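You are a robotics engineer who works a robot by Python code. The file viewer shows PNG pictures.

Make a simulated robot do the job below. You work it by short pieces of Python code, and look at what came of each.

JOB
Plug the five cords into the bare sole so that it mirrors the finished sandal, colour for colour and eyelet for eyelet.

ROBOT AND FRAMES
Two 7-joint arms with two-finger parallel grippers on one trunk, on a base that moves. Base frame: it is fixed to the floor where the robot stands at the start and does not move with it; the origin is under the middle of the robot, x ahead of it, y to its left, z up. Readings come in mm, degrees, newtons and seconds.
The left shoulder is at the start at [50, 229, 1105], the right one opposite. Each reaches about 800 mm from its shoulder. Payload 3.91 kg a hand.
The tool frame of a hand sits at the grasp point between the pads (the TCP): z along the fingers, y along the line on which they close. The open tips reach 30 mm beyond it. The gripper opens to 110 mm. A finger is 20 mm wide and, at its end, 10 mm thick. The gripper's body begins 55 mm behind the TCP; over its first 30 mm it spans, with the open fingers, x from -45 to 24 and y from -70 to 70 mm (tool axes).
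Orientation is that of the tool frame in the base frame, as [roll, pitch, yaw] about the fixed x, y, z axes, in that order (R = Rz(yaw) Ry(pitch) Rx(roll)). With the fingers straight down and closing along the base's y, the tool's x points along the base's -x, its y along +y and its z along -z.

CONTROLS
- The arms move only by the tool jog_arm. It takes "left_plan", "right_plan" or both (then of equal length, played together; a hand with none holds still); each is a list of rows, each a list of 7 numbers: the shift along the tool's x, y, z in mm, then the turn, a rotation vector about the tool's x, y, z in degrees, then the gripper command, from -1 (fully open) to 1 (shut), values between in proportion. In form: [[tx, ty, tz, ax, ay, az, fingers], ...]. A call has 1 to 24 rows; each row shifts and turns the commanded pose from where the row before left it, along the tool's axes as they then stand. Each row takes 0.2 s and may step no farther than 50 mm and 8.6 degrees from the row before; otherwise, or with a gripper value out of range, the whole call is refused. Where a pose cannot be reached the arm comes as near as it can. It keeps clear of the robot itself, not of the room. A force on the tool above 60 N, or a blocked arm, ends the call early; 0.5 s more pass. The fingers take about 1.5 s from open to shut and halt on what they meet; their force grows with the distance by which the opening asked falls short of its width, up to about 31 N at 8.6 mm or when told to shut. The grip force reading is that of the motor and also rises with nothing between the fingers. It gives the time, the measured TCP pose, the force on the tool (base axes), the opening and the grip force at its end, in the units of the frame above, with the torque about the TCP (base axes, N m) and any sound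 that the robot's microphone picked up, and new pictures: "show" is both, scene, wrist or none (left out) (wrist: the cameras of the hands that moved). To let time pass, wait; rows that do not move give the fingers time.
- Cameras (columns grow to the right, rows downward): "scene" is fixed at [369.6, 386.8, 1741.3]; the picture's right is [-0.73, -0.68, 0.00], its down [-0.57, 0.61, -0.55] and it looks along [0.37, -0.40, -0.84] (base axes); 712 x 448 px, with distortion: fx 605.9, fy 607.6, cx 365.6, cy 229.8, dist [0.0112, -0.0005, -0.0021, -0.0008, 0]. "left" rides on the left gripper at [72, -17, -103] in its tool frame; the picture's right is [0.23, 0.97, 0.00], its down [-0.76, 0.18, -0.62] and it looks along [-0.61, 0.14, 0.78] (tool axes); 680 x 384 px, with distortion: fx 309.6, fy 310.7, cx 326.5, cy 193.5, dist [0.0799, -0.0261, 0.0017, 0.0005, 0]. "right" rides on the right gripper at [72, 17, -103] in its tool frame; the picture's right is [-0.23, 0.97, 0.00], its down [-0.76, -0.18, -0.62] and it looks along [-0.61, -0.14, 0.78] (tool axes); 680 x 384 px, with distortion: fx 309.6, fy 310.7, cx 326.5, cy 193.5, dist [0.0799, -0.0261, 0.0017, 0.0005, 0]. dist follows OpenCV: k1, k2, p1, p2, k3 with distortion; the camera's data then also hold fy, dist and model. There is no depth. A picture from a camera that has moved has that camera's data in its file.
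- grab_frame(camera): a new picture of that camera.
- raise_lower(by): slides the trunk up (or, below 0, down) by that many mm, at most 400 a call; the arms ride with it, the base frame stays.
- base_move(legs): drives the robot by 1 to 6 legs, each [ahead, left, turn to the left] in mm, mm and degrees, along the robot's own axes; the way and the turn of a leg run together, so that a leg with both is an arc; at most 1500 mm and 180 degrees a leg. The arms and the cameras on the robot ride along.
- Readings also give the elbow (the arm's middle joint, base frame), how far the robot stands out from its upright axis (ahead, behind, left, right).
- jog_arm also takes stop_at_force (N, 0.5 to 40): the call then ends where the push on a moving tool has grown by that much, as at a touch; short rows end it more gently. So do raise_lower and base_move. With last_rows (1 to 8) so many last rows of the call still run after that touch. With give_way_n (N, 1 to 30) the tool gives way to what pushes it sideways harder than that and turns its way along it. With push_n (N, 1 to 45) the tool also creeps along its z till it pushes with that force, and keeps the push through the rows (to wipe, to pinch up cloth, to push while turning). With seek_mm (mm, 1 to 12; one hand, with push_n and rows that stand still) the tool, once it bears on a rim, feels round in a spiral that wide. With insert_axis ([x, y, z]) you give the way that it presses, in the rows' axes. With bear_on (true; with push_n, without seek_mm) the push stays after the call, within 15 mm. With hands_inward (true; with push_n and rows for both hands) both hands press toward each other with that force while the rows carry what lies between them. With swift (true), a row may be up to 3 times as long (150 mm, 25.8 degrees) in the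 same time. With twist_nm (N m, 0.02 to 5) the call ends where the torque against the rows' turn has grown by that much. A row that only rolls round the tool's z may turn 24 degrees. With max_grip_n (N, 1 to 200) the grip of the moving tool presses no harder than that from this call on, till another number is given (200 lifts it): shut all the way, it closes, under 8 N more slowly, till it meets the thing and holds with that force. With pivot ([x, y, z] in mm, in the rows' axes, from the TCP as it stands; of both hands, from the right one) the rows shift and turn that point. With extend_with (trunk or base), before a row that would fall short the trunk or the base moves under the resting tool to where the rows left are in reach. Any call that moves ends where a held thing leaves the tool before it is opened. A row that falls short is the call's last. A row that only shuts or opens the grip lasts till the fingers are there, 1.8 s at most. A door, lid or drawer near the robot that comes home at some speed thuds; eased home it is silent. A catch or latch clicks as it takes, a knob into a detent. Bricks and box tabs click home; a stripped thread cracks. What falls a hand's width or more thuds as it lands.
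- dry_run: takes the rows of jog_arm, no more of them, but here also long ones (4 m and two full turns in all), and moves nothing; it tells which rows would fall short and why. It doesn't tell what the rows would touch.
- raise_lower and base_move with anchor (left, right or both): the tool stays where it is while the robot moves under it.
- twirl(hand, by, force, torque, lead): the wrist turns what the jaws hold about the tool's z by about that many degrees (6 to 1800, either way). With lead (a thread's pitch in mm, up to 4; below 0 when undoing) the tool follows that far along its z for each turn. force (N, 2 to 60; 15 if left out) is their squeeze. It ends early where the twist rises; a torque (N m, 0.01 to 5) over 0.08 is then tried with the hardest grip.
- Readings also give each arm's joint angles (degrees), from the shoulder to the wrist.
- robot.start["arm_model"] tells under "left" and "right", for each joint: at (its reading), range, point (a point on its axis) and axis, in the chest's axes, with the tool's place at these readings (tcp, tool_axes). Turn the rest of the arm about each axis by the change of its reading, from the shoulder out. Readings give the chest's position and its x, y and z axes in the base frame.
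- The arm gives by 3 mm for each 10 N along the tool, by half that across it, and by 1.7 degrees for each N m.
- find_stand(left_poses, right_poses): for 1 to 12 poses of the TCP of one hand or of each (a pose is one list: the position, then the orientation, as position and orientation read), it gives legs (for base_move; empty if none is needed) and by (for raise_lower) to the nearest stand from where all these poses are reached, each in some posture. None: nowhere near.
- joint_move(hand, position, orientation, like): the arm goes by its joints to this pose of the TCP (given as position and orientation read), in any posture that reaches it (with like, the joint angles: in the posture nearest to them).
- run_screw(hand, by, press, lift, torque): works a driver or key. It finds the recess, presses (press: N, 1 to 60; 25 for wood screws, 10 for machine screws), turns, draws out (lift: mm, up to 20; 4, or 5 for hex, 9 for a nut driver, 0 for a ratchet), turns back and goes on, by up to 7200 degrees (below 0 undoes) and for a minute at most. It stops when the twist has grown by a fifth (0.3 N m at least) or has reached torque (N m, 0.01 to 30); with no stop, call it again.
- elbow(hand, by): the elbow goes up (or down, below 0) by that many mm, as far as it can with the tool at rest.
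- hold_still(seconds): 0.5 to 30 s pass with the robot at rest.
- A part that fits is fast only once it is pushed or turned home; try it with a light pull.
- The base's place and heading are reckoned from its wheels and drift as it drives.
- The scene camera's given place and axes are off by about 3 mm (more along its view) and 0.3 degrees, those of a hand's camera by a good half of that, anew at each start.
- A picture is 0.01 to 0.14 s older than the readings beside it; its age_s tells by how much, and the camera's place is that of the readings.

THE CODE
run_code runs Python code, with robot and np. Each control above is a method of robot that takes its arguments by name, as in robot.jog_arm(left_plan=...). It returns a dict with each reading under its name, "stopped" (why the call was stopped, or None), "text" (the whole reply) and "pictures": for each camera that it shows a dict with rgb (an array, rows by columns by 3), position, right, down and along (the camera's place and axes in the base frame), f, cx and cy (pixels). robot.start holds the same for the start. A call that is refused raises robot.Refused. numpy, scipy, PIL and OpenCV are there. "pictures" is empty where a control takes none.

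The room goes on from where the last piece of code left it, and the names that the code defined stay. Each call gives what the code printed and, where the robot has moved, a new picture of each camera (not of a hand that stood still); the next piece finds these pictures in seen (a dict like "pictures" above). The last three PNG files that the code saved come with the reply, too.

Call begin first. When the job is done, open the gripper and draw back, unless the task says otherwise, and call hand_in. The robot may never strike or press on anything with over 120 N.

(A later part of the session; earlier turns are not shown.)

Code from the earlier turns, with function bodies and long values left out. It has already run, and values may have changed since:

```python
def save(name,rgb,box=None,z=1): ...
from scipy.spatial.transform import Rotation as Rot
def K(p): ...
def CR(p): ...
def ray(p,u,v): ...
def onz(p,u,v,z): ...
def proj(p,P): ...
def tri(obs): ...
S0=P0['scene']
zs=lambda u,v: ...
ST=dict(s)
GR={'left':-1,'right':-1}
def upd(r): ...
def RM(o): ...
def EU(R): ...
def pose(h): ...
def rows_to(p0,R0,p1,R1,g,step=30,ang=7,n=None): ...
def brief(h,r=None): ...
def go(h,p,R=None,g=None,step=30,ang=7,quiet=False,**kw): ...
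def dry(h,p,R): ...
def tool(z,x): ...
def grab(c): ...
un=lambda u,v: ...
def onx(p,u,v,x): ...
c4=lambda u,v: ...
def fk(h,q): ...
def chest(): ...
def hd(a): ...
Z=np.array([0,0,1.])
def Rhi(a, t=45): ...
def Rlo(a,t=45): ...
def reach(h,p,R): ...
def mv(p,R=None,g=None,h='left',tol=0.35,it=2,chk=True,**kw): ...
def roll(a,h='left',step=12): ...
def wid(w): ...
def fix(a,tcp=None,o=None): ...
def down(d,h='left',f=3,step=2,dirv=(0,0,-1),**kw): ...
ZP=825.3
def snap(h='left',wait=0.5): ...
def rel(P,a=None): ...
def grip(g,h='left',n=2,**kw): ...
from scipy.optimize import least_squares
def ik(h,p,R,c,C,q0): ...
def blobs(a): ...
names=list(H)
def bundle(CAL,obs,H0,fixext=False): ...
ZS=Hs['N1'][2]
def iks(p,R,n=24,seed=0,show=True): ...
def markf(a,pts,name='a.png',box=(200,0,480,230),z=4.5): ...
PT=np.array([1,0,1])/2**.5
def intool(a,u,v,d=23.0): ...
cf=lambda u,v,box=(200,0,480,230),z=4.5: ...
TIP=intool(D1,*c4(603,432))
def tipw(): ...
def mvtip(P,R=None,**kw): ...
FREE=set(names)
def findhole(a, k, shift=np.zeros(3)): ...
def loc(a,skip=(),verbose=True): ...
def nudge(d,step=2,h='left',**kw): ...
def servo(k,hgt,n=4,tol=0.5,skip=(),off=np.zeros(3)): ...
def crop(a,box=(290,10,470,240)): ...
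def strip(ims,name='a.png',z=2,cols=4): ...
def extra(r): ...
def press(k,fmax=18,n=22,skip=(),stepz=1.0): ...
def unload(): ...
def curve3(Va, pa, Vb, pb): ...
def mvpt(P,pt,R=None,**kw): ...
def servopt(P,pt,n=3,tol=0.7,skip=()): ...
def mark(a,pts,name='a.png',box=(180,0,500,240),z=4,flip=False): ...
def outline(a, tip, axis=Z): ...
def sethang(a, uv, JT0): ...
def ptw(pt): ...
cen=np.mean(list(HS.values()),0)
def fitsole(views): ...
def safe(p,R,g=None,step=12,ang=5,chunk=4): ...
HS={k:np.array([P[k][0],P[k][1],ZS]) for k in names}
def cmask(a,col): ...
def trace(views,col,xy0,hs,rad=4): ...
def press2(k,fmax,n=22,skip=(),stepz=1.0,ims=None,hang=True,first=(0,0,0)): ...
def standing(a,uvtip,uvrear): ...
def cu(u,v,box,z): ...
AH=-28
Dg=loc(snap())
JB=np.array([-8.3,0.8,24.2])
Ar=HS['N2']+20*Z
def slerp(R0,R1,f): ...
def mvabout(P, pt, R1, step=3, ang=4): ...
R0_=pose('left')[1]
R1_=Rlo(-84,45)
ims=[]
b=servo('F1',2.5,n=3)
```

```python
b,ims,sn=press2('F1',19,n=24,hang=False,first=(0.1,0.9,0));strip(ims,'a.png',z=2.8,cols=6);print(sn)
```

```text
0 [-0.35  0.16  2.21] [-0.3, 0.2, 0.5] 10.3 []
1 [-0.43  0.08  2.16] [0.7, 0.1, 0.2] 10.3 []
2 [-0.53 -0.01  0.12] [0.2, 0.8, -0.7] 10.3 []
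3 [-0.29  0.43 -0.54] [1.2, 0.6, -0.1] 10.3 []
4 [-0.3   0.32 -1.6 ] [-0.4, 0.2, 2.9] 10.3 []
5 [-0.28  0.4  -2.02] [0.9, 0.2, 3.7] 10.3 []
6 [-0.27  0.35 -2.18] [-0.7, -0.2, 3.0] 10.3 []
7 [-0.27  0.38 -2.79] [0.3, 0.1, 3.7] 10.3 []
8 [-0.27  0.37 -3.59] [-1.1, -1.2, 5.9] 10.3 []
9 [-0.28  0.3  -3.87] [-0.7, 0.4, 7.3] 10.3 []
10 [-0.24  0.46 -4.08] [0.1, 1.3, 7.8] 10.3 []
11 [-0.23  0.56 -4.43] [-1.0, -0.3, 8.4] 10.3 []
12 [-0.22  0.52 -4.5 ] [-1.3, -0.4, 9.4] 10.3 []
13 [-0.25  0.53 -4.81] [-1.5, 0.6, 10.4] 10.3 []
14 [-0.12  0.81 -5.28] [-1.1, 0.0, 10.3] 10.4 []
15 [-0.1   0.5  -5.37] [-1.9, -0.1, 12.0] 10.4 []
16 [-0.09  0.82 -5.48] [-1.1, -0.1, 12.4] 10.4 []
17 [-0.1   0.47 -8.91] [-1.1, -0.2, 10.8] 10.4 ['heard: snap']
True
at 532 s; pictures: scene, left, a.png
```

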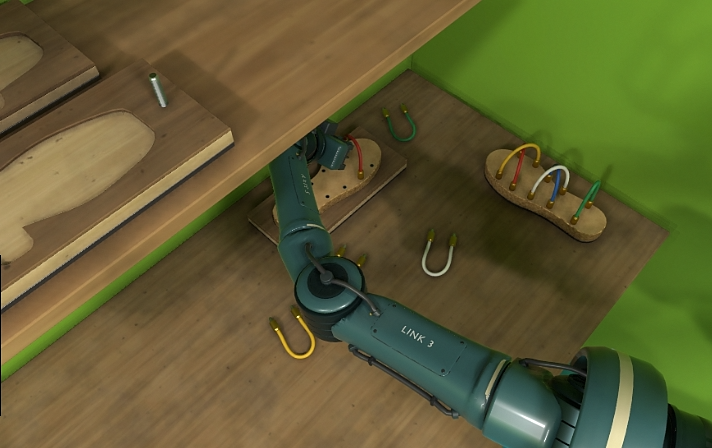

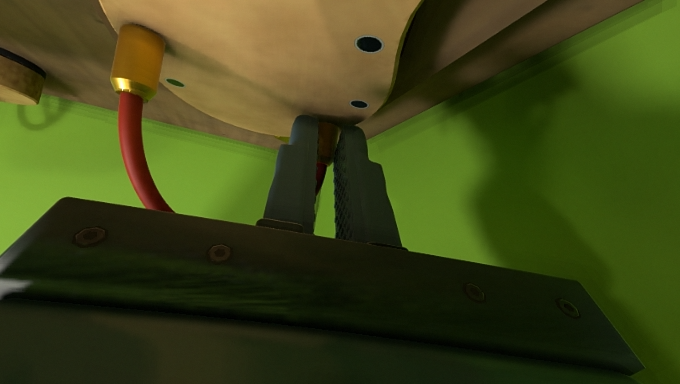

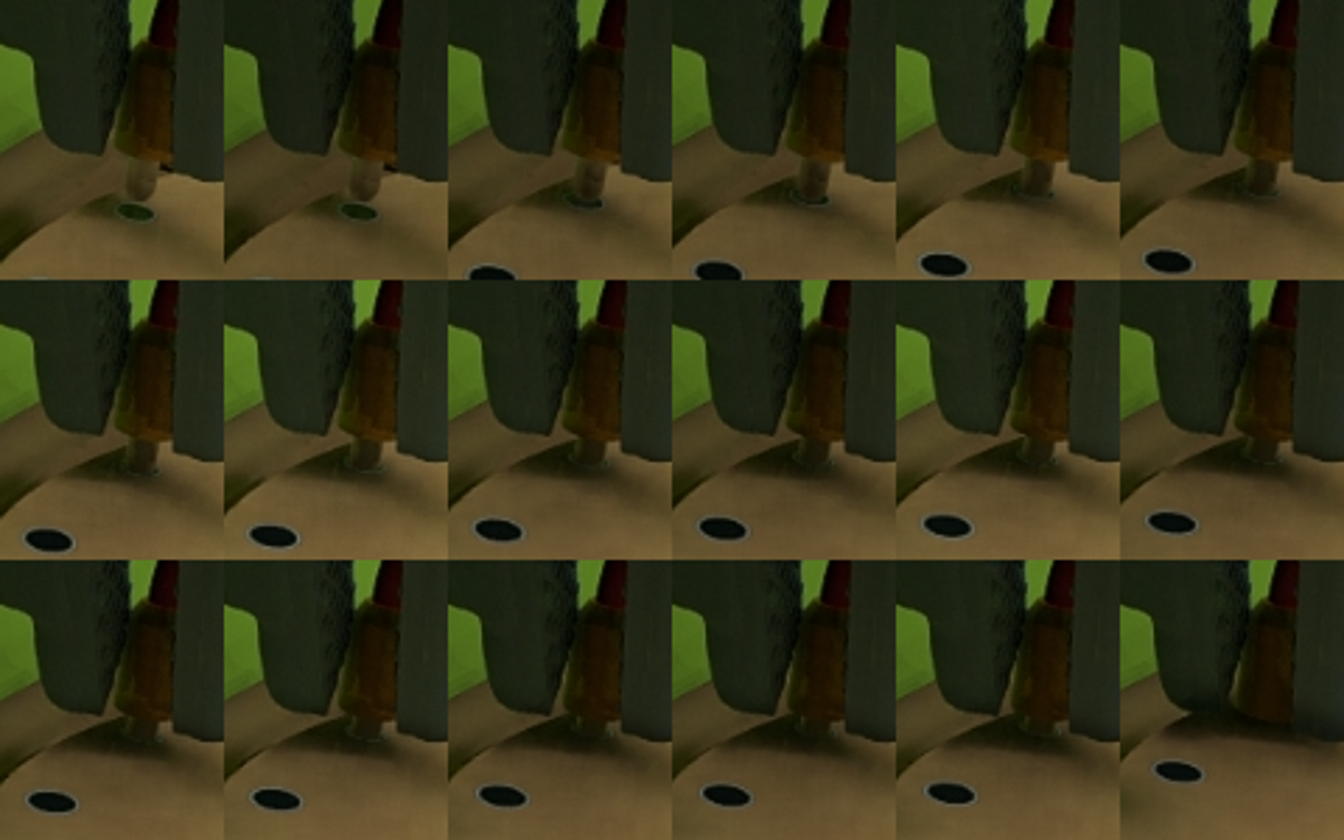

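```python
def unload():
    for i in range(10):
        F=np.array(upd(robot.hold_still(seconds=0.5))['left_force'])
        if F[2]<4.5: break
        nudge([0,0,min(2.5,0.2*F[2])],step=1)
    print('unloaded',F)
def release(k,AH,w=18):
    unload();FREE.discard(k)
    grip(wid(w),n=3)
    nudge(-12*hd(AH)+4*Z,step=2);nudge(-25*hd(AH)+10*Z,step=4)
release('F1',-80)
safe([880,-20,935],Rlo(-90,35),g=wid(90))
V1=loc(snap(wait=1));markf(V1,[HS[k] for k in names],'a.png')
```

```text
unloaded [ 1.2 -2.2  4.4]
left t=538 p [916.7, -95.6, 893.2] o [179.7, 45.3, 100.2] F [-1.0, -0.3, -0.6] w 18.4 0.1 q [40.2, 78.4, -41.5, 46.6, -57.0, 55.6, 118.5] el [633.3, 179.9, 1061.8]  
left t=543 p [881.1, -20.9, 935.3] o [179.8, 34.9, 89.8] F [-0.1, 0.3, 0.6] w 90.5 0.0 q [30.2, 94.5, -41.8, 58.1, -48.8, 65.1, 113.6] el [619.1, 231.0, 1127.3]  
loc ['F2', 'F3', 'F4', 'N1', 'N3', 'N4'] d [-1.38 -1.72  0.17  0.01  0.03  0.06] res 1.9
at 544 s; pictures: scene, left, a.png
```

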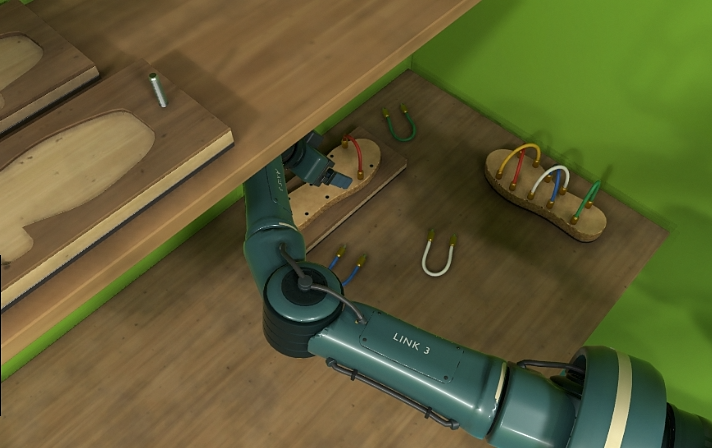

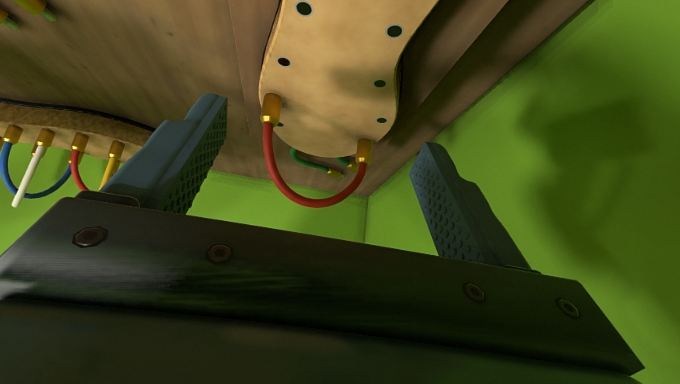

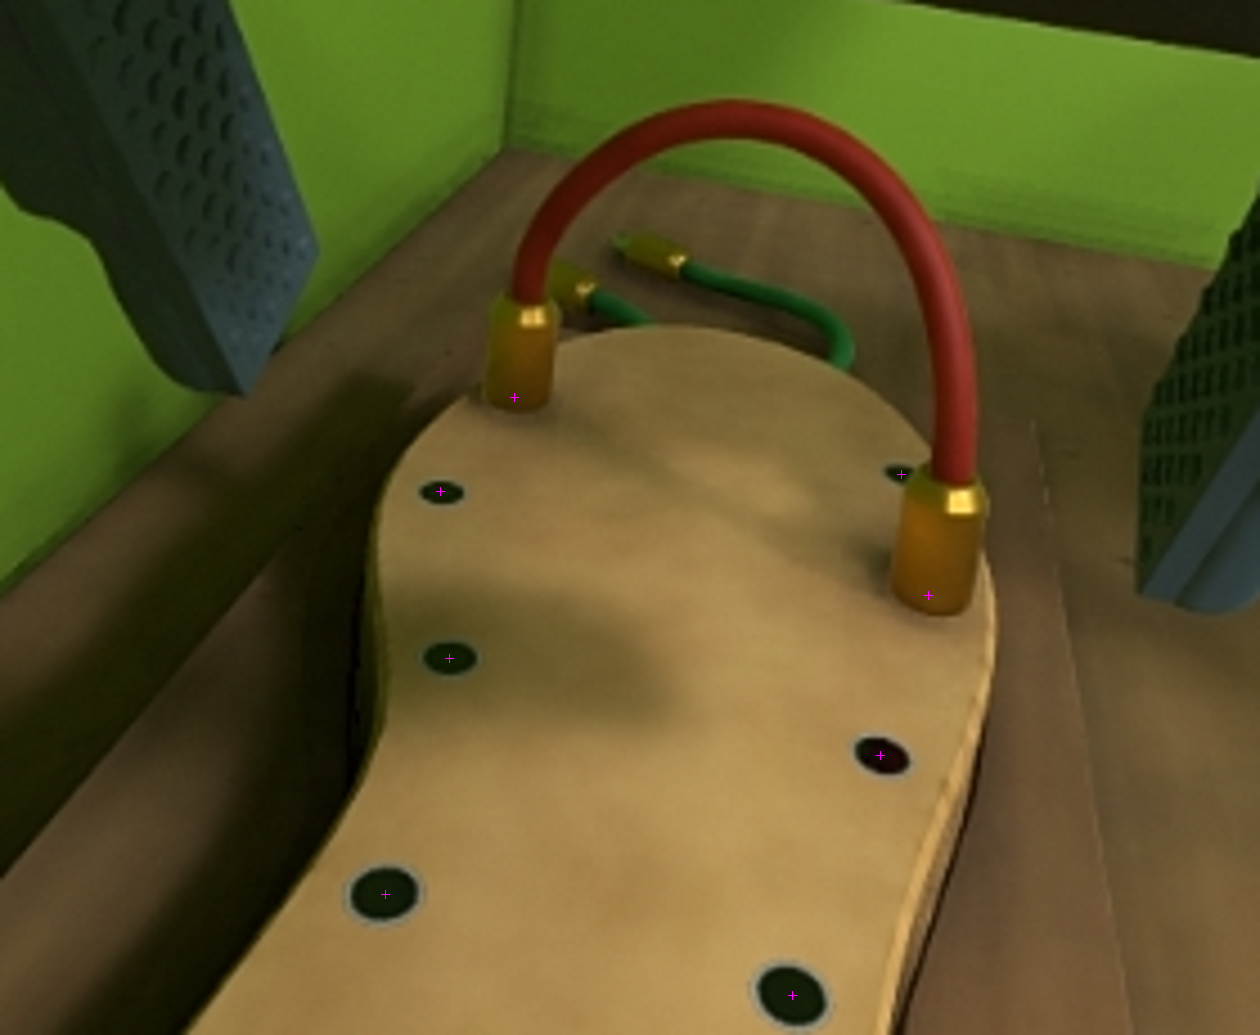

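```python
sh=dict(F1=(403,232),F2=(356,265),F3=(326,318),F4=(284,365),F5=(204,414),N1=(495,299),N2=(457,342),N3=(400,376),N4=(340,408),N5=(268,467))
A_=np.array([onz(S0,*zs(*sh[k]),ZS)[:2] for k in names]);B_=np.array([HS[k][:2] for k in names])
U,_,Vt=np.linalg.svd((B_-B_.mean(0)).T@(A_-A_.mean(0)));R2=U@Vt;t2=B_.mean(0)-R2@A_.mean(0);print(np.degrees(np.arctan2(R2[1,0],R2[0,0])),t2)
def s2n(u,v,z=ZP): return np.r_[R2@onz(S0,*zs(u,v),z)[:2]+t2,z]
CORD={}
for n,l,r_,u in [('yellow',(152,853),(228,810),(255,970)),('blue',(388,600),(460,630),(360,718)),('white',(704,545),(782,562),(712,682)),('green',(543,112),(610,100),(612,210))]:
    L,Rr,Uu=s2n(*l),s2n(*r_),s2n(*u);d=(L+Rr)/2-Uu;CORD[n]=(L,Rr,np.degrees(np.arctan2(d[1],d[0])));print(n,CORD[n],np.linalg.norm(d))
L,_,a_=CORD['yellow']
iks(L-20*hd(a_)+25*Z,Rhi(a_),n=16);
```

```text
1.7918251228793467 [ 1.31 -6.67]
yellow (array([757.6, 204.2, 825.3]), array([748.86, 164.49, 825.3 ]), np.float64(-18.595697980251124)) 76.65470647799042
blue (array([778.42,  30.61, 825.3 ]), array([740.32,  17.41, 825.3 ]), np.float64(-72.7914113576149)) 65.56355523960862
white (array([ 686.96, -106.11,  825.3 ]), array([ 651.91, -126.37,  825.3 ]), np.float64(-60.48946504788577)) 77.33003381071141
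green (array([ 954.29, -266.12,  825.3 ]), array([ 932.79, -300.99,  825.3 ]), np.float64(-32.627654084139984)) 82.76477890561462
   [ -49.   16.   72.  121.   48.  -61. -172.] [342. 366. 915.] 0
   [ -60.   19.   69.  121.   49.  -52. -163.] [349. 398. 963.] 6
   [  82.  145. -116.  121.   32.  -26. -117.] [ 416.  423. 1138.] 2
   [  66.  139. -115.  121.    8.  -21.  -82.] [ 453.  398. 1195.] 8
   [  55.  136. -113.  121.  -11.  -21.  -56.] [ 476.  374. 1225.] 11
   [  31.  130. -106.  121.  -37.  -28.  -18.] [ 523.  312. 1266.] 17
   [  30.  130. -105.  121.  -38.  -29.  -16.] [ 525.  308. 1268.] 17
   [ -3. 127. -91. 121. -48. -44.  10.] [ 573.  215. 1280.] 20
   [  86.  147. -116.  121. -143.   28.   56.] [ 407.  426. 1121.] 0
   [  70.  141. -115.  121. -164.   21.   87.] [ 442.  407. 1180.] 0
   [  70.  141. -115.  121. -164.   21.   87.] [ 442.  407. 1180.] 0
   [  49.  134. -111.  121.  160.   22.  136.] [ 489.  360. 1238.] 4
at 544 s; pictures: none, as the robot has not moved
```

```python
def iks2(p,R,dz=0,dxy=(0,0),n=14):
    old=ST['chest position'];ST['chest position']=list(np.array(old)+[*dxy,dz])
    try: return iks(p,R,n=n)
    finally: ST['chest position']=old
for dz in (100,160):
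    print(dz);iks2(L-20*hd(a_)+25*Z,Rhi(a_),dz)
print(ST['trunk travel left (down, up)'],ST['chest position'])
```

```text
100
   [ -49.   14.   58.  110.   41.  -43. -172.] [ 332.  362. 1009.] 0
   [  79.  128. -137.  110.  -22.  -25.  -56.] [ 499.  385. 1231.] 10
   [  70.  122. -135.  110.  -30.  -29.  -41.] [ 525.  364. 1251.] 12
   [  35.  111. -117.  110.  -40.  -40.  -13.] [ 581.  293. 1281.] 30
   [  33.  110. -116.  110.  -40.  -41.  -12.] [ 583.  289. 1282.] 31
   [ -4. 107. -90. 110. -42. -49.   2.] [ 610.  234. 1285.] 34
   [ -25.    3.   75.  110. -141.   61.  -19.] [316. 254. 928.] 23
   [ 101.  144. -135.  110. -164.   24.   66.] [ 420.  416. 1150.] 0
   [ 101.  144. -135.  110. -164.   24.   66.] [ 420.  416. 1150.] 0
   [ -25.  108.  -75.  110.  139.   53. -172.] [ 621.  202. 1281.] 0
160
   [ -49.   16.   49.  100.   37.  -32. -168.] [ 344.  362. 1070.] 4
   [  66.  104. -147.  100.  -41.  -41.  -15.] [ 587.  299. 1281.] 0
   [  53.  100. -138.  100.  -41.  -44.  -10.] [ 598.  279. 1284.] 9
   [-27.  97. -68. 100. -40. -52.   2.] [ 622.  227. 1284.] 39
   [  32.   98. -121.  100.  -41.  -47.   -5.] [ 608.  260. 1285.] 26
   [  24.   97. -114.  100.  -41.  -48.   -4.] [ 611.  255. 1285.] 33
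   [   8.   -1.  100.  100. -152.   70.  -55.] [358.  93. 963.] 12
   [ -59.  100.  -42.  100.  142.   55. -172.] [ 630.  199. 1280.] 0
[-330.0, 173.0] [97.4, 87.2, 1110.8]
at 544 s; pictures: none, as the robot has not moved
```

```python
for d in [(0,150),(-80,130)]:
    print(d);iks2(L-20*hd(a_)+25*Z,Rhi(a_),0,d,n=10)
for n in('blue','white','green'):
    L_,_,aa=CORD[n];print(n);iks2(L_-20*hd(aa)+25*Z,Rhi(aa),n=10)
```

```text
(0, 150)
   [ -16.   14.   55.  126.   18.  -82. -170.] [389. 374. 822.] 2
   [  67.  118. -104.  127.   20.  -47.  -82.] [ 547.  492. 1155.] 17
   [ 49. 117. -93. 127.  16. -45. -70.] [ 560.  468. 1189.] 17
   [-23. 131. -53. 126. -11. -43.  -9.] [ 587.  287. 1282.] 16
   [ -24.   20.   52.  127. -159.   78.   20.] [403. 421. 846.] 5
   [  92.  123. -119.  127. -156.   52.   81.] [ 522.  518. 1095.] 8
   [  61.  117. -101.  127. -162.   46.  102.] [ 552.  485. 1167.] 2
   [  51.  117.  -94.  127. -164.   45.  109.] [ 559.  470. 1186.] 0
(-80, 130)
   [ -15.   27.   58.  110.   25.  -76. -172.] [369. 368. 848.] 0
   [  67.  115. -102.  110.   30.  -35.  -93.] [ 476.  463. 1153.] 32
   [ 49. 115. -91. 110.  25. -31. -81.] [ 487.  442. 1183.] 32
   [-32. 132. -54. 110. -27. -32.  13.] [ 515.  241. 1269.] 15
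   [ -21.   30.   56.  110. -152.   73.   15.] [376. 398. 866.] 12
   [  89.  119. -113.  110. -145.   40.   72.] [ 460.  483. 1106.] 19
   [  73.  116. -105.  110. -148.   36.   83.] [ 472.  469. 1141.] 16
   [  30.  115.  -80.  110. -163.   28.  115.] [ 497.  413. 1212.] 1
blue
   [  88.  121. -113.   99.  126.  -30.  126.] [ 530.  363. 1107.] 26
   [ -26.   35.   63.   99. -106.   79.  -44.] [471. 289. 888.] 36
   [  85.  121. -111.   99.  -50.   28.  -57.] [ 533.  360. 1116.] 26
   [  72.  118. -106.   99.  -34.   24.  -69.] [ 544.  347. 1146.] 29
   [  62.  117. -101.   99.  -19.   21.  -80.] [ 552.  335. 1166.] 30
   [ 48. 116. -95.  99.   2.  21. -97.] [ 561.  316. 1189.] 31
   [  40.  116.  -90.   99.   16.   21. -109.] [ 567.  303. 1202.] 31
   [   7.  118.  -74.   99.   55.   31. -138.] [ 587.  239. 1240.] 29
white
   [ -28.   40.   34.  123.   45.  -64. -172.] [489. 290. 901.] 0
   [  63.  104.  -95.  123.   29.  -28. -114.] [ 593.  288. 1135.] 21
   [  56.  104.  -89.  123.   27.  -27. -110.] [ 594.  283. 1143.] 21
   [ 31. 106. -69. 123.  18. -25. -96.] [ 600.  264. 1171.] 21
   [ -28.   41.   34.  123. -135.   64.    8.] [490. 291. 903.] 21
   [  57.  104.  -90.  123. -152.   27.   69.] [ 594.  284. 1142.] 12
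   [  41.  105.  -77.  123. -158.   26.   78.] [ 598.  272. 1159.] 6
   [-33. 135. -34. 123. 140.  36. 172.] [ 588.   89. 1278.] 0
green
   [  56.   39.   -7.   32.   20.  -48. -171.] [586.   0. 990.] 1
   [  64.   49.  -54.   32.   52.  -41. -157.] [ 609.   23. 1025.] 15
   [  69.   51.  -73.   32.   64.  -37. -154.] [ 614.   24. 1042.] 18
   [  70.   51.  -74.   32.   64.  -37. -154.] [ 614.   24. 1042.] 18
   [  56.   37.   -1.   32. -164.   48.    7.] [582.  -4. 988.] 0
   [  62.   48.  -48.   32. -132.   42.   21.] [ 607.   22. 1020.] 30
   [  66.   50.  -61.   32. -124.   39.   24.] [ 611.   24. 1031.] 30
   [  66.   50.  -63.   32. -123.   39.   24.] [ 612.   24. 1033.] 30
   [  91.   45. -147.   32.  -57.   21.   24.] [ 610.   -6. 1099.] 0
at 544 s; pictures: none, as the robot has not moved
```

```python
safe([850,10,1000],Rlo(-85,20),g=wid(26))
safe([790,60,985],Rhi(-19,35))
print(ST['robot x, y, heading'])
BASE0=list(ST['robot x, y, heading'])
r=upd(robot.base_move(legs=[[-143,-7,0]]));print(r['stopped'],r['robot x, y, heading']);brief('left')
```

```text
left t=546 p [849.8, 11.4, 998.1] o [179.9, 19.9, 95.0] F [0.4, 0.5, 0.0] w 25.7 0.0 q [25.1, 106.1, -34.3, 70.2, -58.9, 73.5, 132.4] el [600.6, 250.5, 1187.0]  
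left t=555 p [790.0, 58.6, 987.4] o [179.8, -35.0, -18.8] F [-0.4, -0.4, -0.6] w 25.7 0.0 q [36.8, 130.1, -60.3, 115.3, -98.7, 40.2, 58.6] el [520.4, 315.5, 1264.8]  
[98.8, 82.4, -68.2]
None [37.3, 216.9, -68.4]
left t=556 p [729.7, 187.7, 986.3] o [179.8, -35.0, -18.7] F [-0.8, 0.1, 0.7] w 25.7 0.1 q [36.7, 130.1, -60.2, 115.3, -98.7, 40.3, 58.7] el [460.8, 442.4, 1267.5]
at 556 s; pictures: scene, right, left
```

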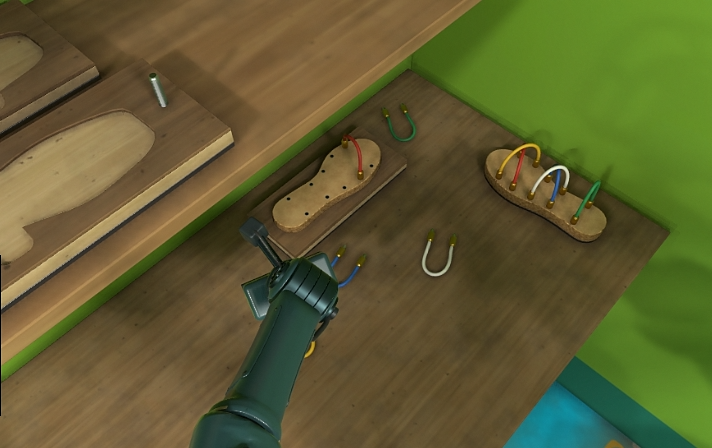

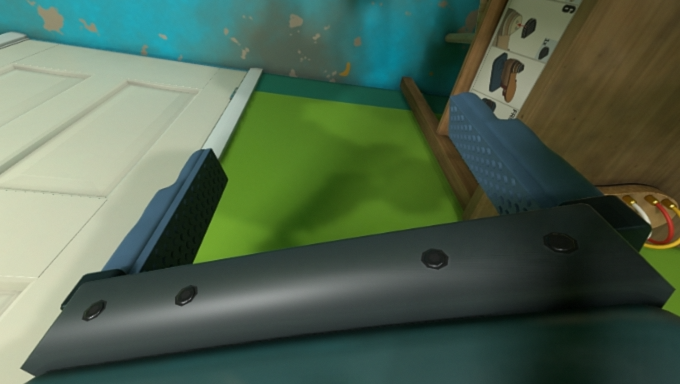

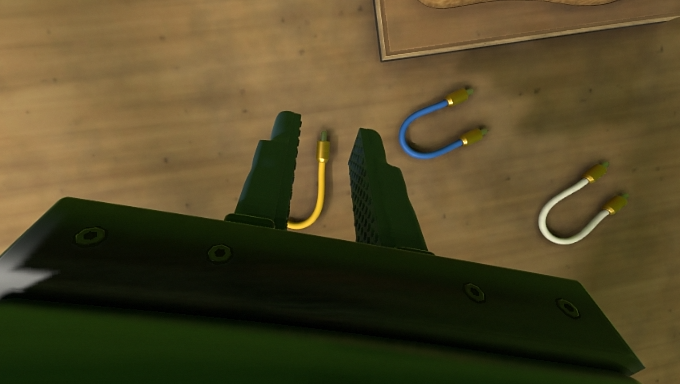

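```python
r=upd(robot.elbow(hand='left',by=-120));brief('left')
a=snap();print(onz(a,324,151,ZP))
safe(L-22*hd(a_)+55*Z,Rhi(a_))
D=snap(wait=1);PB=(270,70,430,210);mark(D,[],'a.png',PB,7)
```

```text
left t=558 p [729.4, 188.1, 986.1] o [179.7, -34.7, -18.8] F [-0.6, -0.7, 0.4] w 25.7 0.2 q [75.1, 120.7, -75.8, 115.2, -109.0, 64.1, 51.2] el [474.7, 485.9, 1152.5]  
[744.89 164.81 825.3 ]
left t=562 p [735.8, 211.2, 880.2] o [-179.9, -45.0, -18.6] F [-0.7, -0.2, -0.2] w 25.7 0.0 q [80.2, 122.3, -103.5, 117.2, -142.1, 43.5, 72.9] el [470.7, 492.4, 1127.2]
at 563 s; pictures: scene, left, a.png
```

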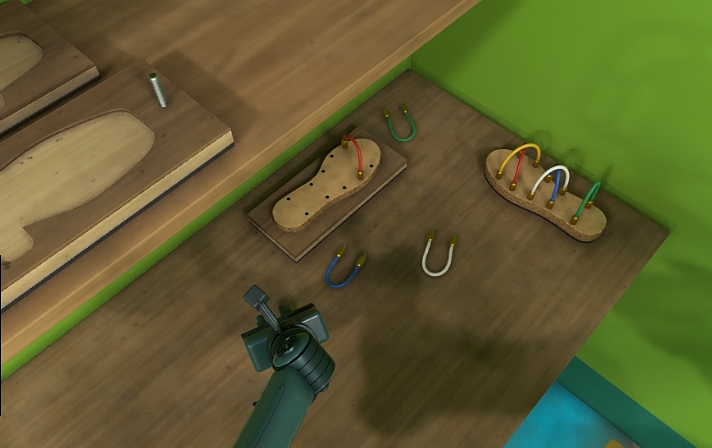

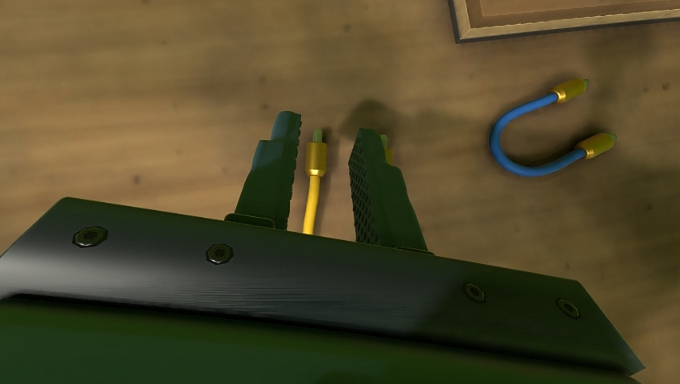

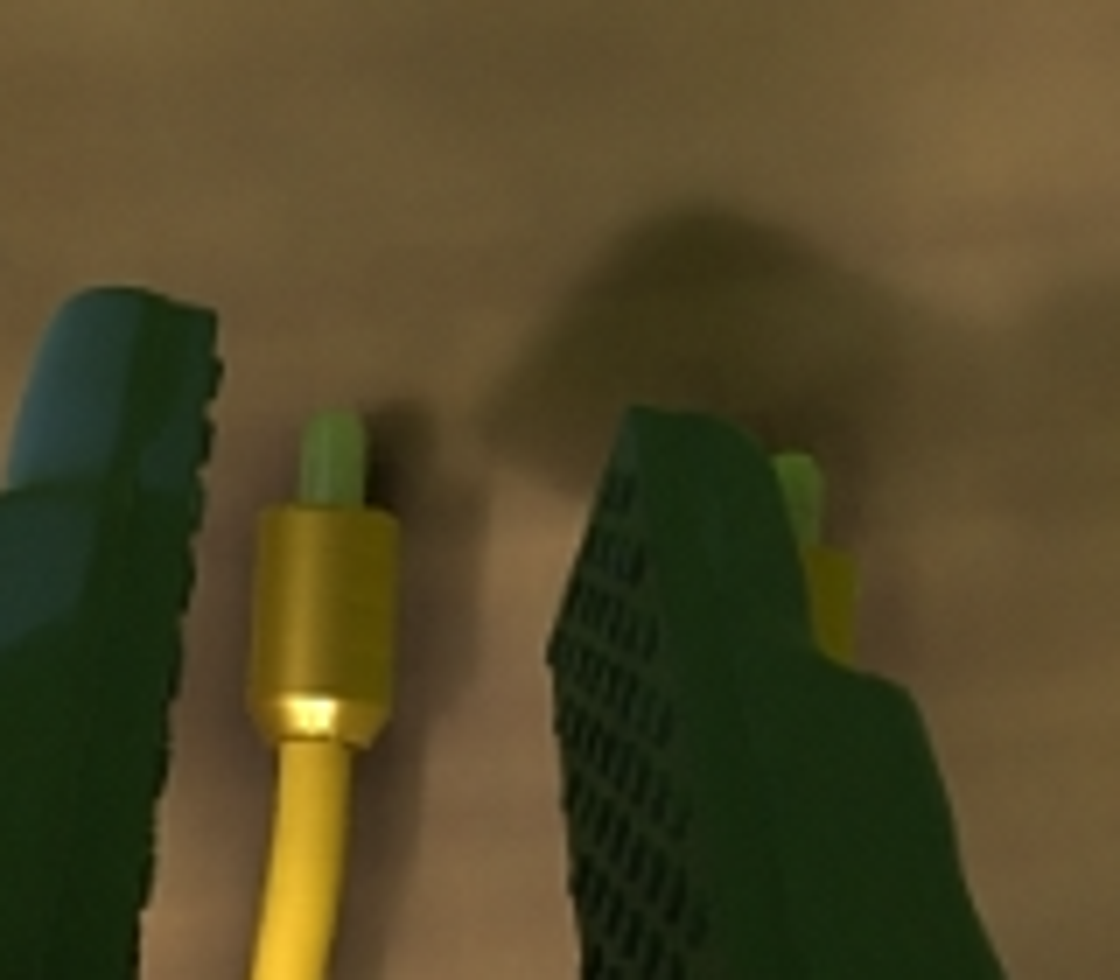

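```python
def approach(D,uvt,uvr,box=PB,z=7):
    tp=onz(D,*cu(*uvt,box,z),ZP);re=onz(D,*cu(*uvr,box,z),ZP);a=np.degrees(np.arctan2(*(tp-re)[[1,0]]));print(tp,re,np.linalg.norm(tp-re),a)
    T=tp-38*hd(a);mv([T[0],T[1],860],Rhi(a),it=0,step=5,ang=2);mv([T[0],T[1],852.5],Rhi(a),it=1,step=3)
    D2=snap();mark(D2,[tp,re,D2['tcp']*[1,1,0]+38*hd(a)+ZP*Z],'a.png',box,z);return a,D2
AP,D=approach(D,(336,411),(316,742))
```

```text
[771.92 200.98 825.3 ] [744.28 207.01 825.3 ] 28.293580545478342 -12.302867677183604
left t=564 p [734.6, 209.4, 860.8] o [180.0, -45.2, -12.2] F [0.5, 0.0, 0.7] w 25.7 0.1 q [83.2, 119.1, -108.5, 117.0, -148.6, 49.4, 83.2] el [479.5, 480.9, 1115.3]  
left t=566 p [736.0, 208.7, 852.3] o [-179.6, -44.8, -12.7] F [0.1, -0.1, -0.6] w 25.7 0.2 q [83.2, 118.0, -109.9, 115.9, -149.4, 48.7, 84.0] el [482.4, 477.2, 1114.8]
at 566 s; pictures: scene, left, a.png
```

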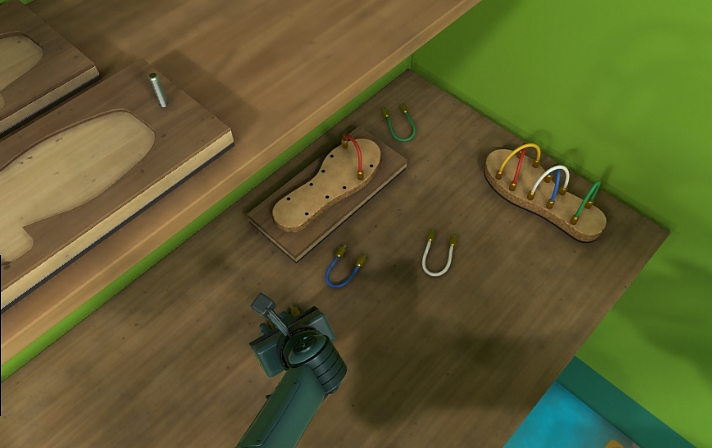

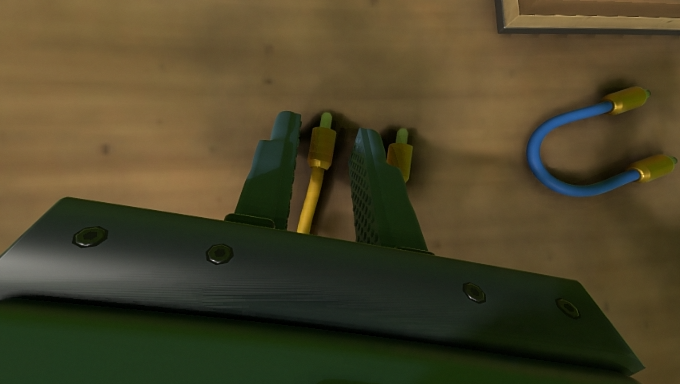

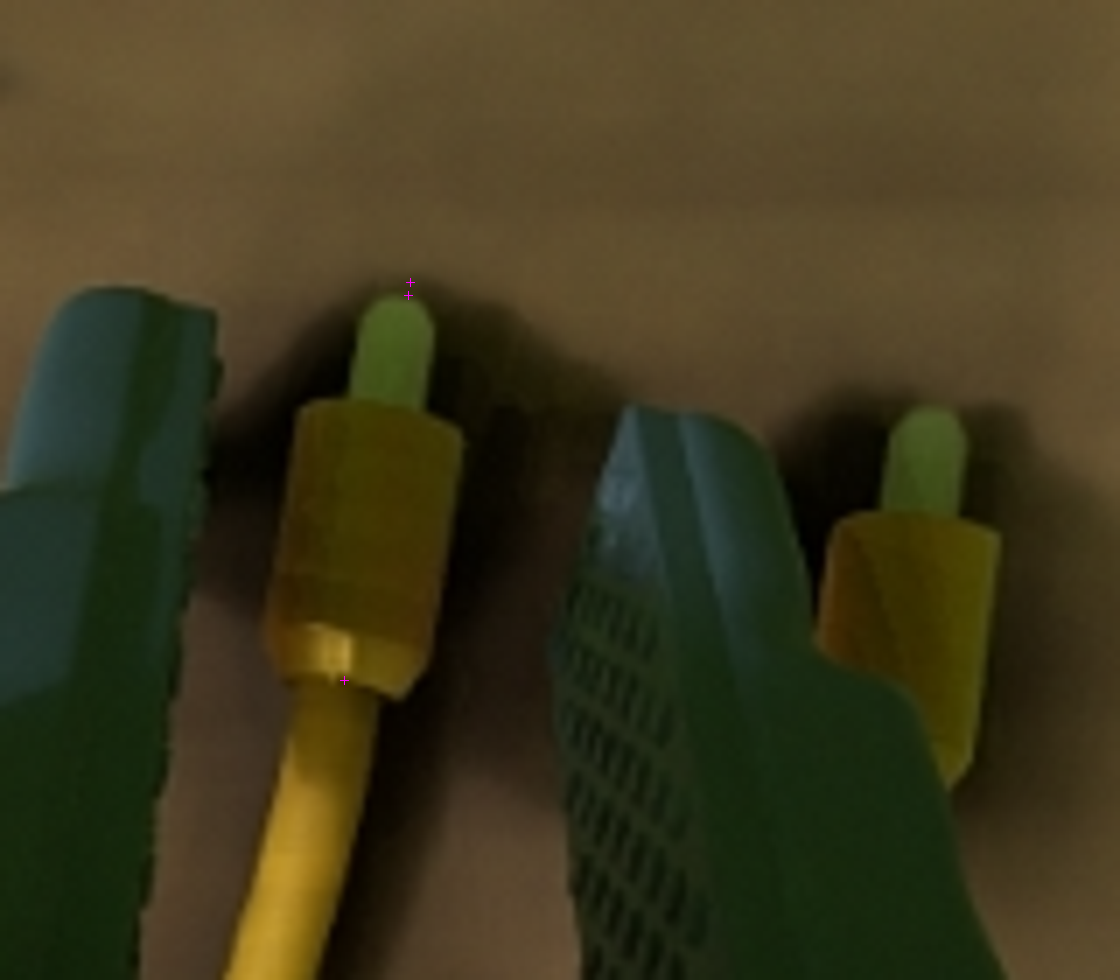

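```python
def touchclose():
    r=down(9,step=0.7,f=2.5)
    if r['left_force'][2]>2.5: nudge([0,0,0.7])
    grip(wid(16));grip(1,n=3)
    D=snap();mark(D,[D['tcp']+D['R']@TIP0],'a.png',(290,85,380,185),10);print('depth',D['tcp'][2]-ZP);return D
TIP0=TIP.copy()
D1=touchclose()
```

```text
left t=569 p [736.8, 208.8, 847.7] o [-179.6, -44.8, -12.6] F [0.1, -0.7, 0.7] w 25.7 0.2 q [83.3, 117.7, -110.7, 115.6, -150.1, 48.4, 84.8] el [484.3, 476.0, 1116.5] STOP: stopped in row 9 (left hand): the force on the tool changed by as much as was asked; the commanded pose now lies on the row's line, as far along as the tool got
left t=570 p [736.9, 208.8, 847.8] o [-179.6, -44.8, -12.6] F [0.1, -0.3, -0.1] w 16.0 0.1 q [83.3, 117.7, -110.7, 115.6, -150.1, 48.4, 84.8] el [482.1, 477.3, 1114.1]  
left t=571 p [736.9, 208.8, 847.8] o [-179.6, -44.8, -12.6] F [-0.7, -0.3, -0.3] w 10.6 31.3 q [83.3, 117.7, -110.7, 115.6, -150.1, 48.4, 84.8] el [482.1, 477.3, 1114.1]  
depth 22.5
at 572 s; pictures: scene, left, a.png
```

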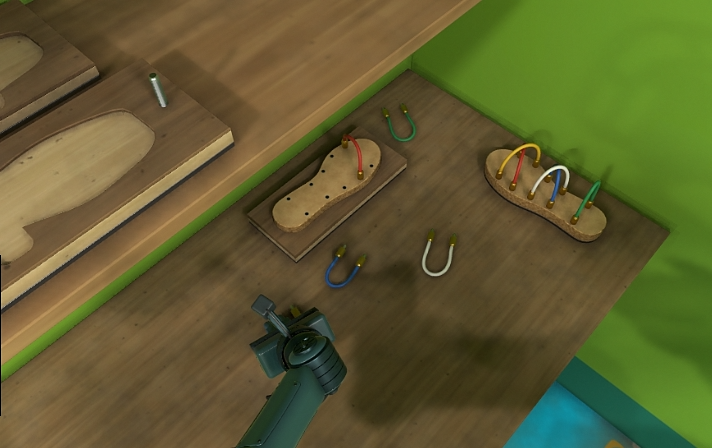

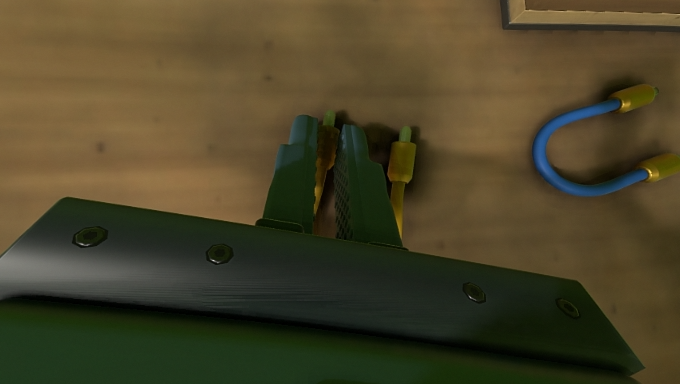

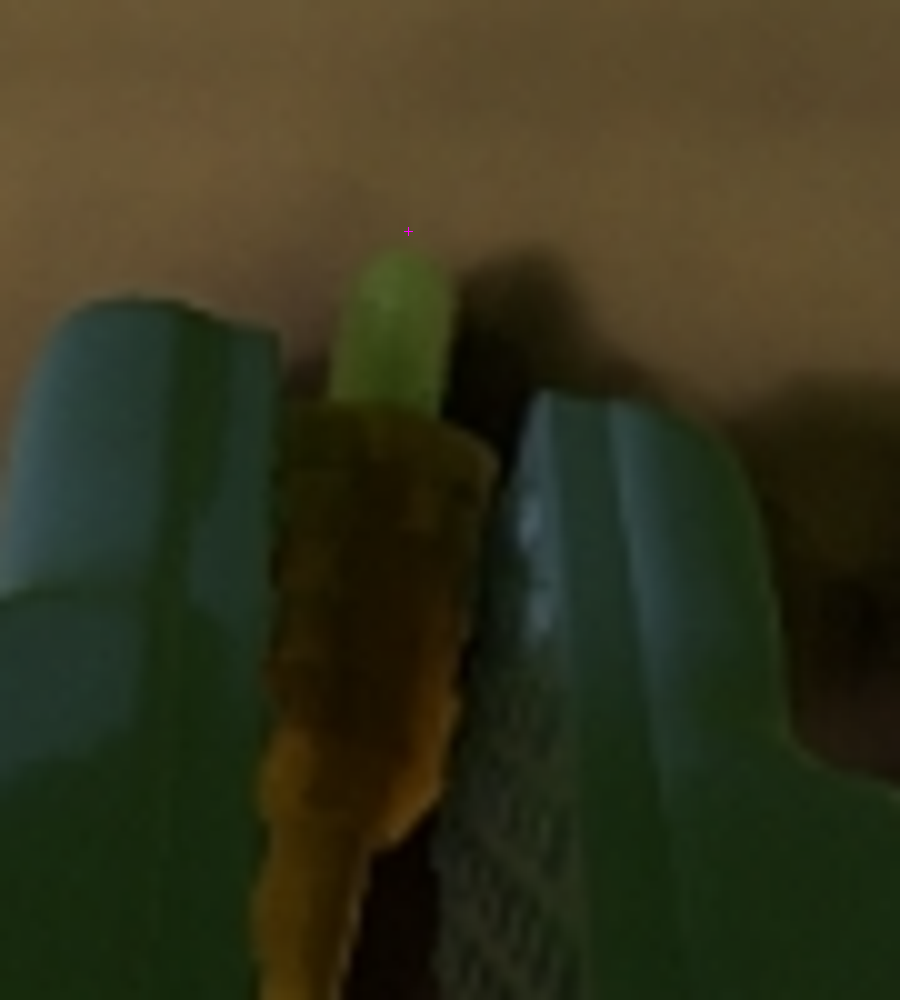

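```python
TB=(290,85,380,185)
TIP=intool(D1,*cu(403,246,TB,10),d=22.7);print(TIP,TIP@PT)
p,R=pose('left');mv(p+[0,0,15],it=0,step=4);safe([770,170,1030],Rhi(-20),step=10)
roll(90,step=6);roll(90,step=6)
print(ST['left_orientation'])
r=upd(robot.base_move(legs=[[147,7,0]]));print(r['stopped'],r['robot x, y, heading'],BASE0);brief('left')
a=snap(wait=2)
```

```text
[10.08  0.47 42.19] 36.96117240525735
left t=573 p [737.7, 210.4, 863.7] o [-179.7, -44.7, -12.5] F [-0.4, 0.9, -0.1] w 10.6 31.1 q [82.5, 118.9, -107.5, 116.6, -147.2, 49.4, 82.1] el [477.6, 483.1, 1118.2]  
left t=580 p [768.1, 170.8, 1029.1] o [179.8, -44.9, -19.8] F [0.5, -0.5, -0.2] w 10.6 31.4 q [78.7, 117.1, -71.8, 110.4, -114.6, 63.6, 49.1] el [486.9, 472.7, 1131.2]  
left t=583 p [768.1, 170.5, 1028.8] o [-135.0, 0.0, -110.5] F [-0.5, -0.2, -0.6] w 10.6 31.7 q [63.9, 120.0, -64.0, 110.3, -110.7, 56.2, -38.3] el [480.1, 470.6, 1166.0]  
left t=587 p [767.9, 168.9, 1028.7] o [-179.9, 45.1, 159.8] F [-0.3, -0.1, -0.8] w 10.6 30.6 q [51.7, 123.3, -59.3, 110.6, -108.5, 48.9, -124.2] el [471.6, 462.3, 1207.0]  
[-179.9, 45.1, 159.8]
None [103.0, 83.1, -68.1] [98.8, 82.4, -68.2]
left t=589 p [827.9, 36.5, 1030.1] o [-179.8, 45.1, 159.8] F [-0.6, 0.9, -0.1] w 10.6 31.5 q [51.7, 123.3, -59.4, 110.6, -108.5, 48.9, -124.1] el [535.5, 329.0, 1204.4]
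at 591 s; pictures: scene, right, left
```

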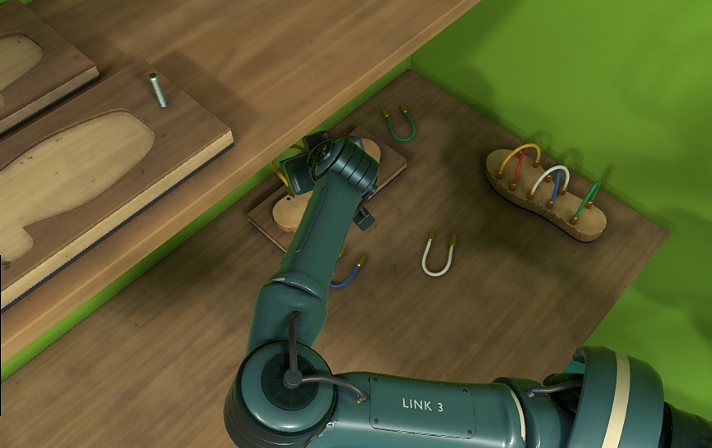

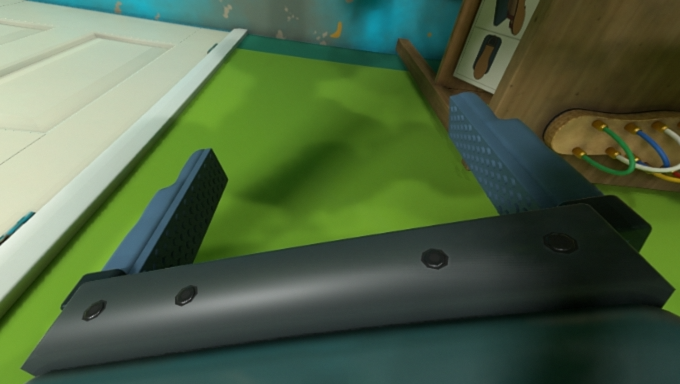

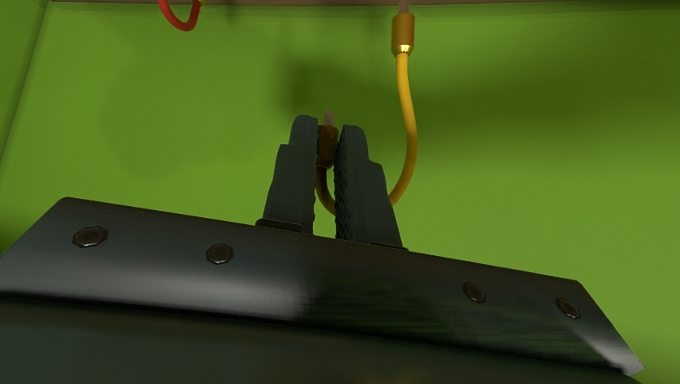

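```python
r=upd(robot.elbow(hand='left',by=-90))
VV=[]
safe([780,-30,975],Rlo(-20,22));VV.append(snap(wait=1))
safe([775,-75,965],Rlo(-10,25));VV.append(snap(wait=1))
for a,n in zip(VV,'ab'): mark(a,list(HS.values()),n+'.png',(150,0,600,200),3)
```

```text
left t=597 p [781.4, -28.3, 974.2] o [-179.9, 22.2, 160.0] F [0.1, -1.4, 0.2] w 10.6 31.3 q [80.5, 101.0, -74.3, 103.9, -104.1, 81.8, -128.0] el [598.9, 273.1, 1115.3]  
left t=599 p [774.1, -73.3, 966.2] o [-179.6, 25.3, 170.2] F [-0.3, -0.2, 1.0] w 10.6 31.1 q [78.7, 92.4, -73.5, 103.3, -111.9, 85.7, -110.6] el [623.4, 232.5, 1112.5]
at 600 s; pictures: scene, left, a.png, b.png
```

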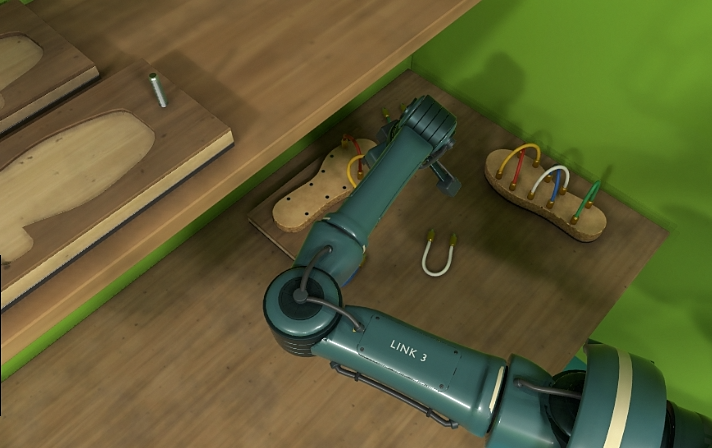

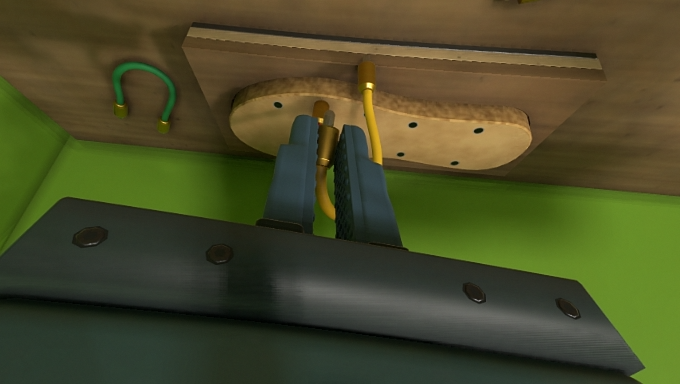

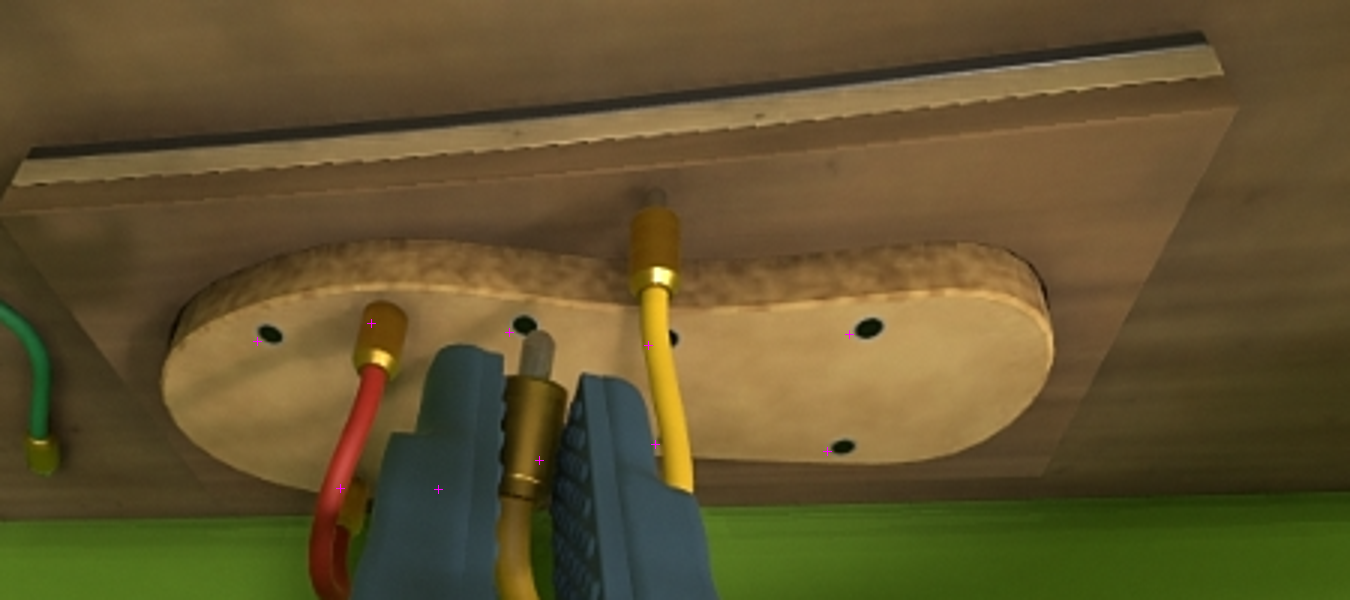

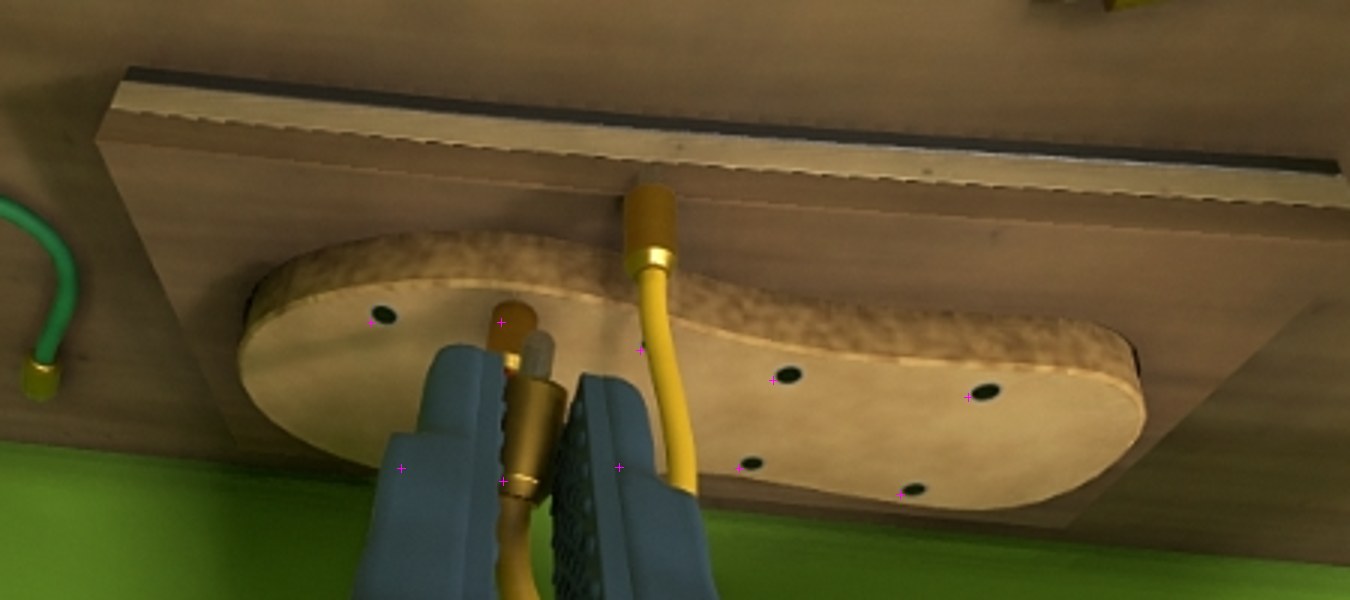

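```python
def refit(VV,shift=(0,0,0)):
    global HS,cen
    views=[(a,{k:v for k,v in{k:findhole(a,k,np.array(shift,float)) for k in sorted(FREE)}.items() if v}) for a in VV];print([list(o) for _,o in views])
    c0=np.mean(list(HS.values()),0)
    def pts(x): R=Rot.from_euler('z',x[2],degrees=True).as_matrix();return {k:c0+[x[0],x[1],0]+R@(HS[k]-c0) for k in names}
    def f(x):
        P=pts(x);res=[x[2]/1.0]
        for j,(a,o) in enumerate(views):
            d=x[3+3*j:6+3*j];res+=list(d/0.7)
            for k,uv in o.items(): res+=list((proj(a,P[k]-d)[0]-uv)/0.3)
        return res
    r=least_squares(f,np.zeros(3+3*len(views)),loss='soft_l1');print(r.x,np.abs(r.fun).max());HS=pts(r.x);cen=np.mean(list(HS.values()),0)
refit(VV,(-2,3.5,0));print(HS['N1'],HS['F2'])
AH=-27
safe([775,-60,1045],Rlo(AH,40))
safe(HS['N1']+32*hd(45)+142*Z-Rlo(AH)@TIP,Rlo(AH),step=8)
a=snap(wait=2);S1=grab('scene');save('a.png',S1['rgb'],(290,90,450,230),6)
```

```text
[['F5', 'N1', 'N3', 'N5'], ['F4', 'F5', 'N1', 'N4', 'N5']]
[-2.07  3.82 -0.21 -0.24 -0.46  0.18  0.24  0.46  0.51] 0.7308607793079623
[ 851.3  -118.07  864.51] [920.12 -83.22 864.51]
left t=603 p [776.0, -62.3, 1045.5] o [179.6, 40.1, 152.8] F [-0.5, -0.1, -0.1] w 10.6 31.0 q [85.6, 101.5, -70.6, 112.8, -115.3, 79.2, -127.1] el [600.2, 275.2, 1118.1]  
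left t=607 p [854.0, -85.2, 1041.7] o [179.8, 44.7, 152.7] F [0.4, -0.1, 0.9] w 10.6 31.2 q [82.8, 95.0, -71.0, 96.2, -119.0, 68.8, -134.6] el [617.2, 245.5, 1116.7]
at 610 s; pictures: scene, left, a.png
```

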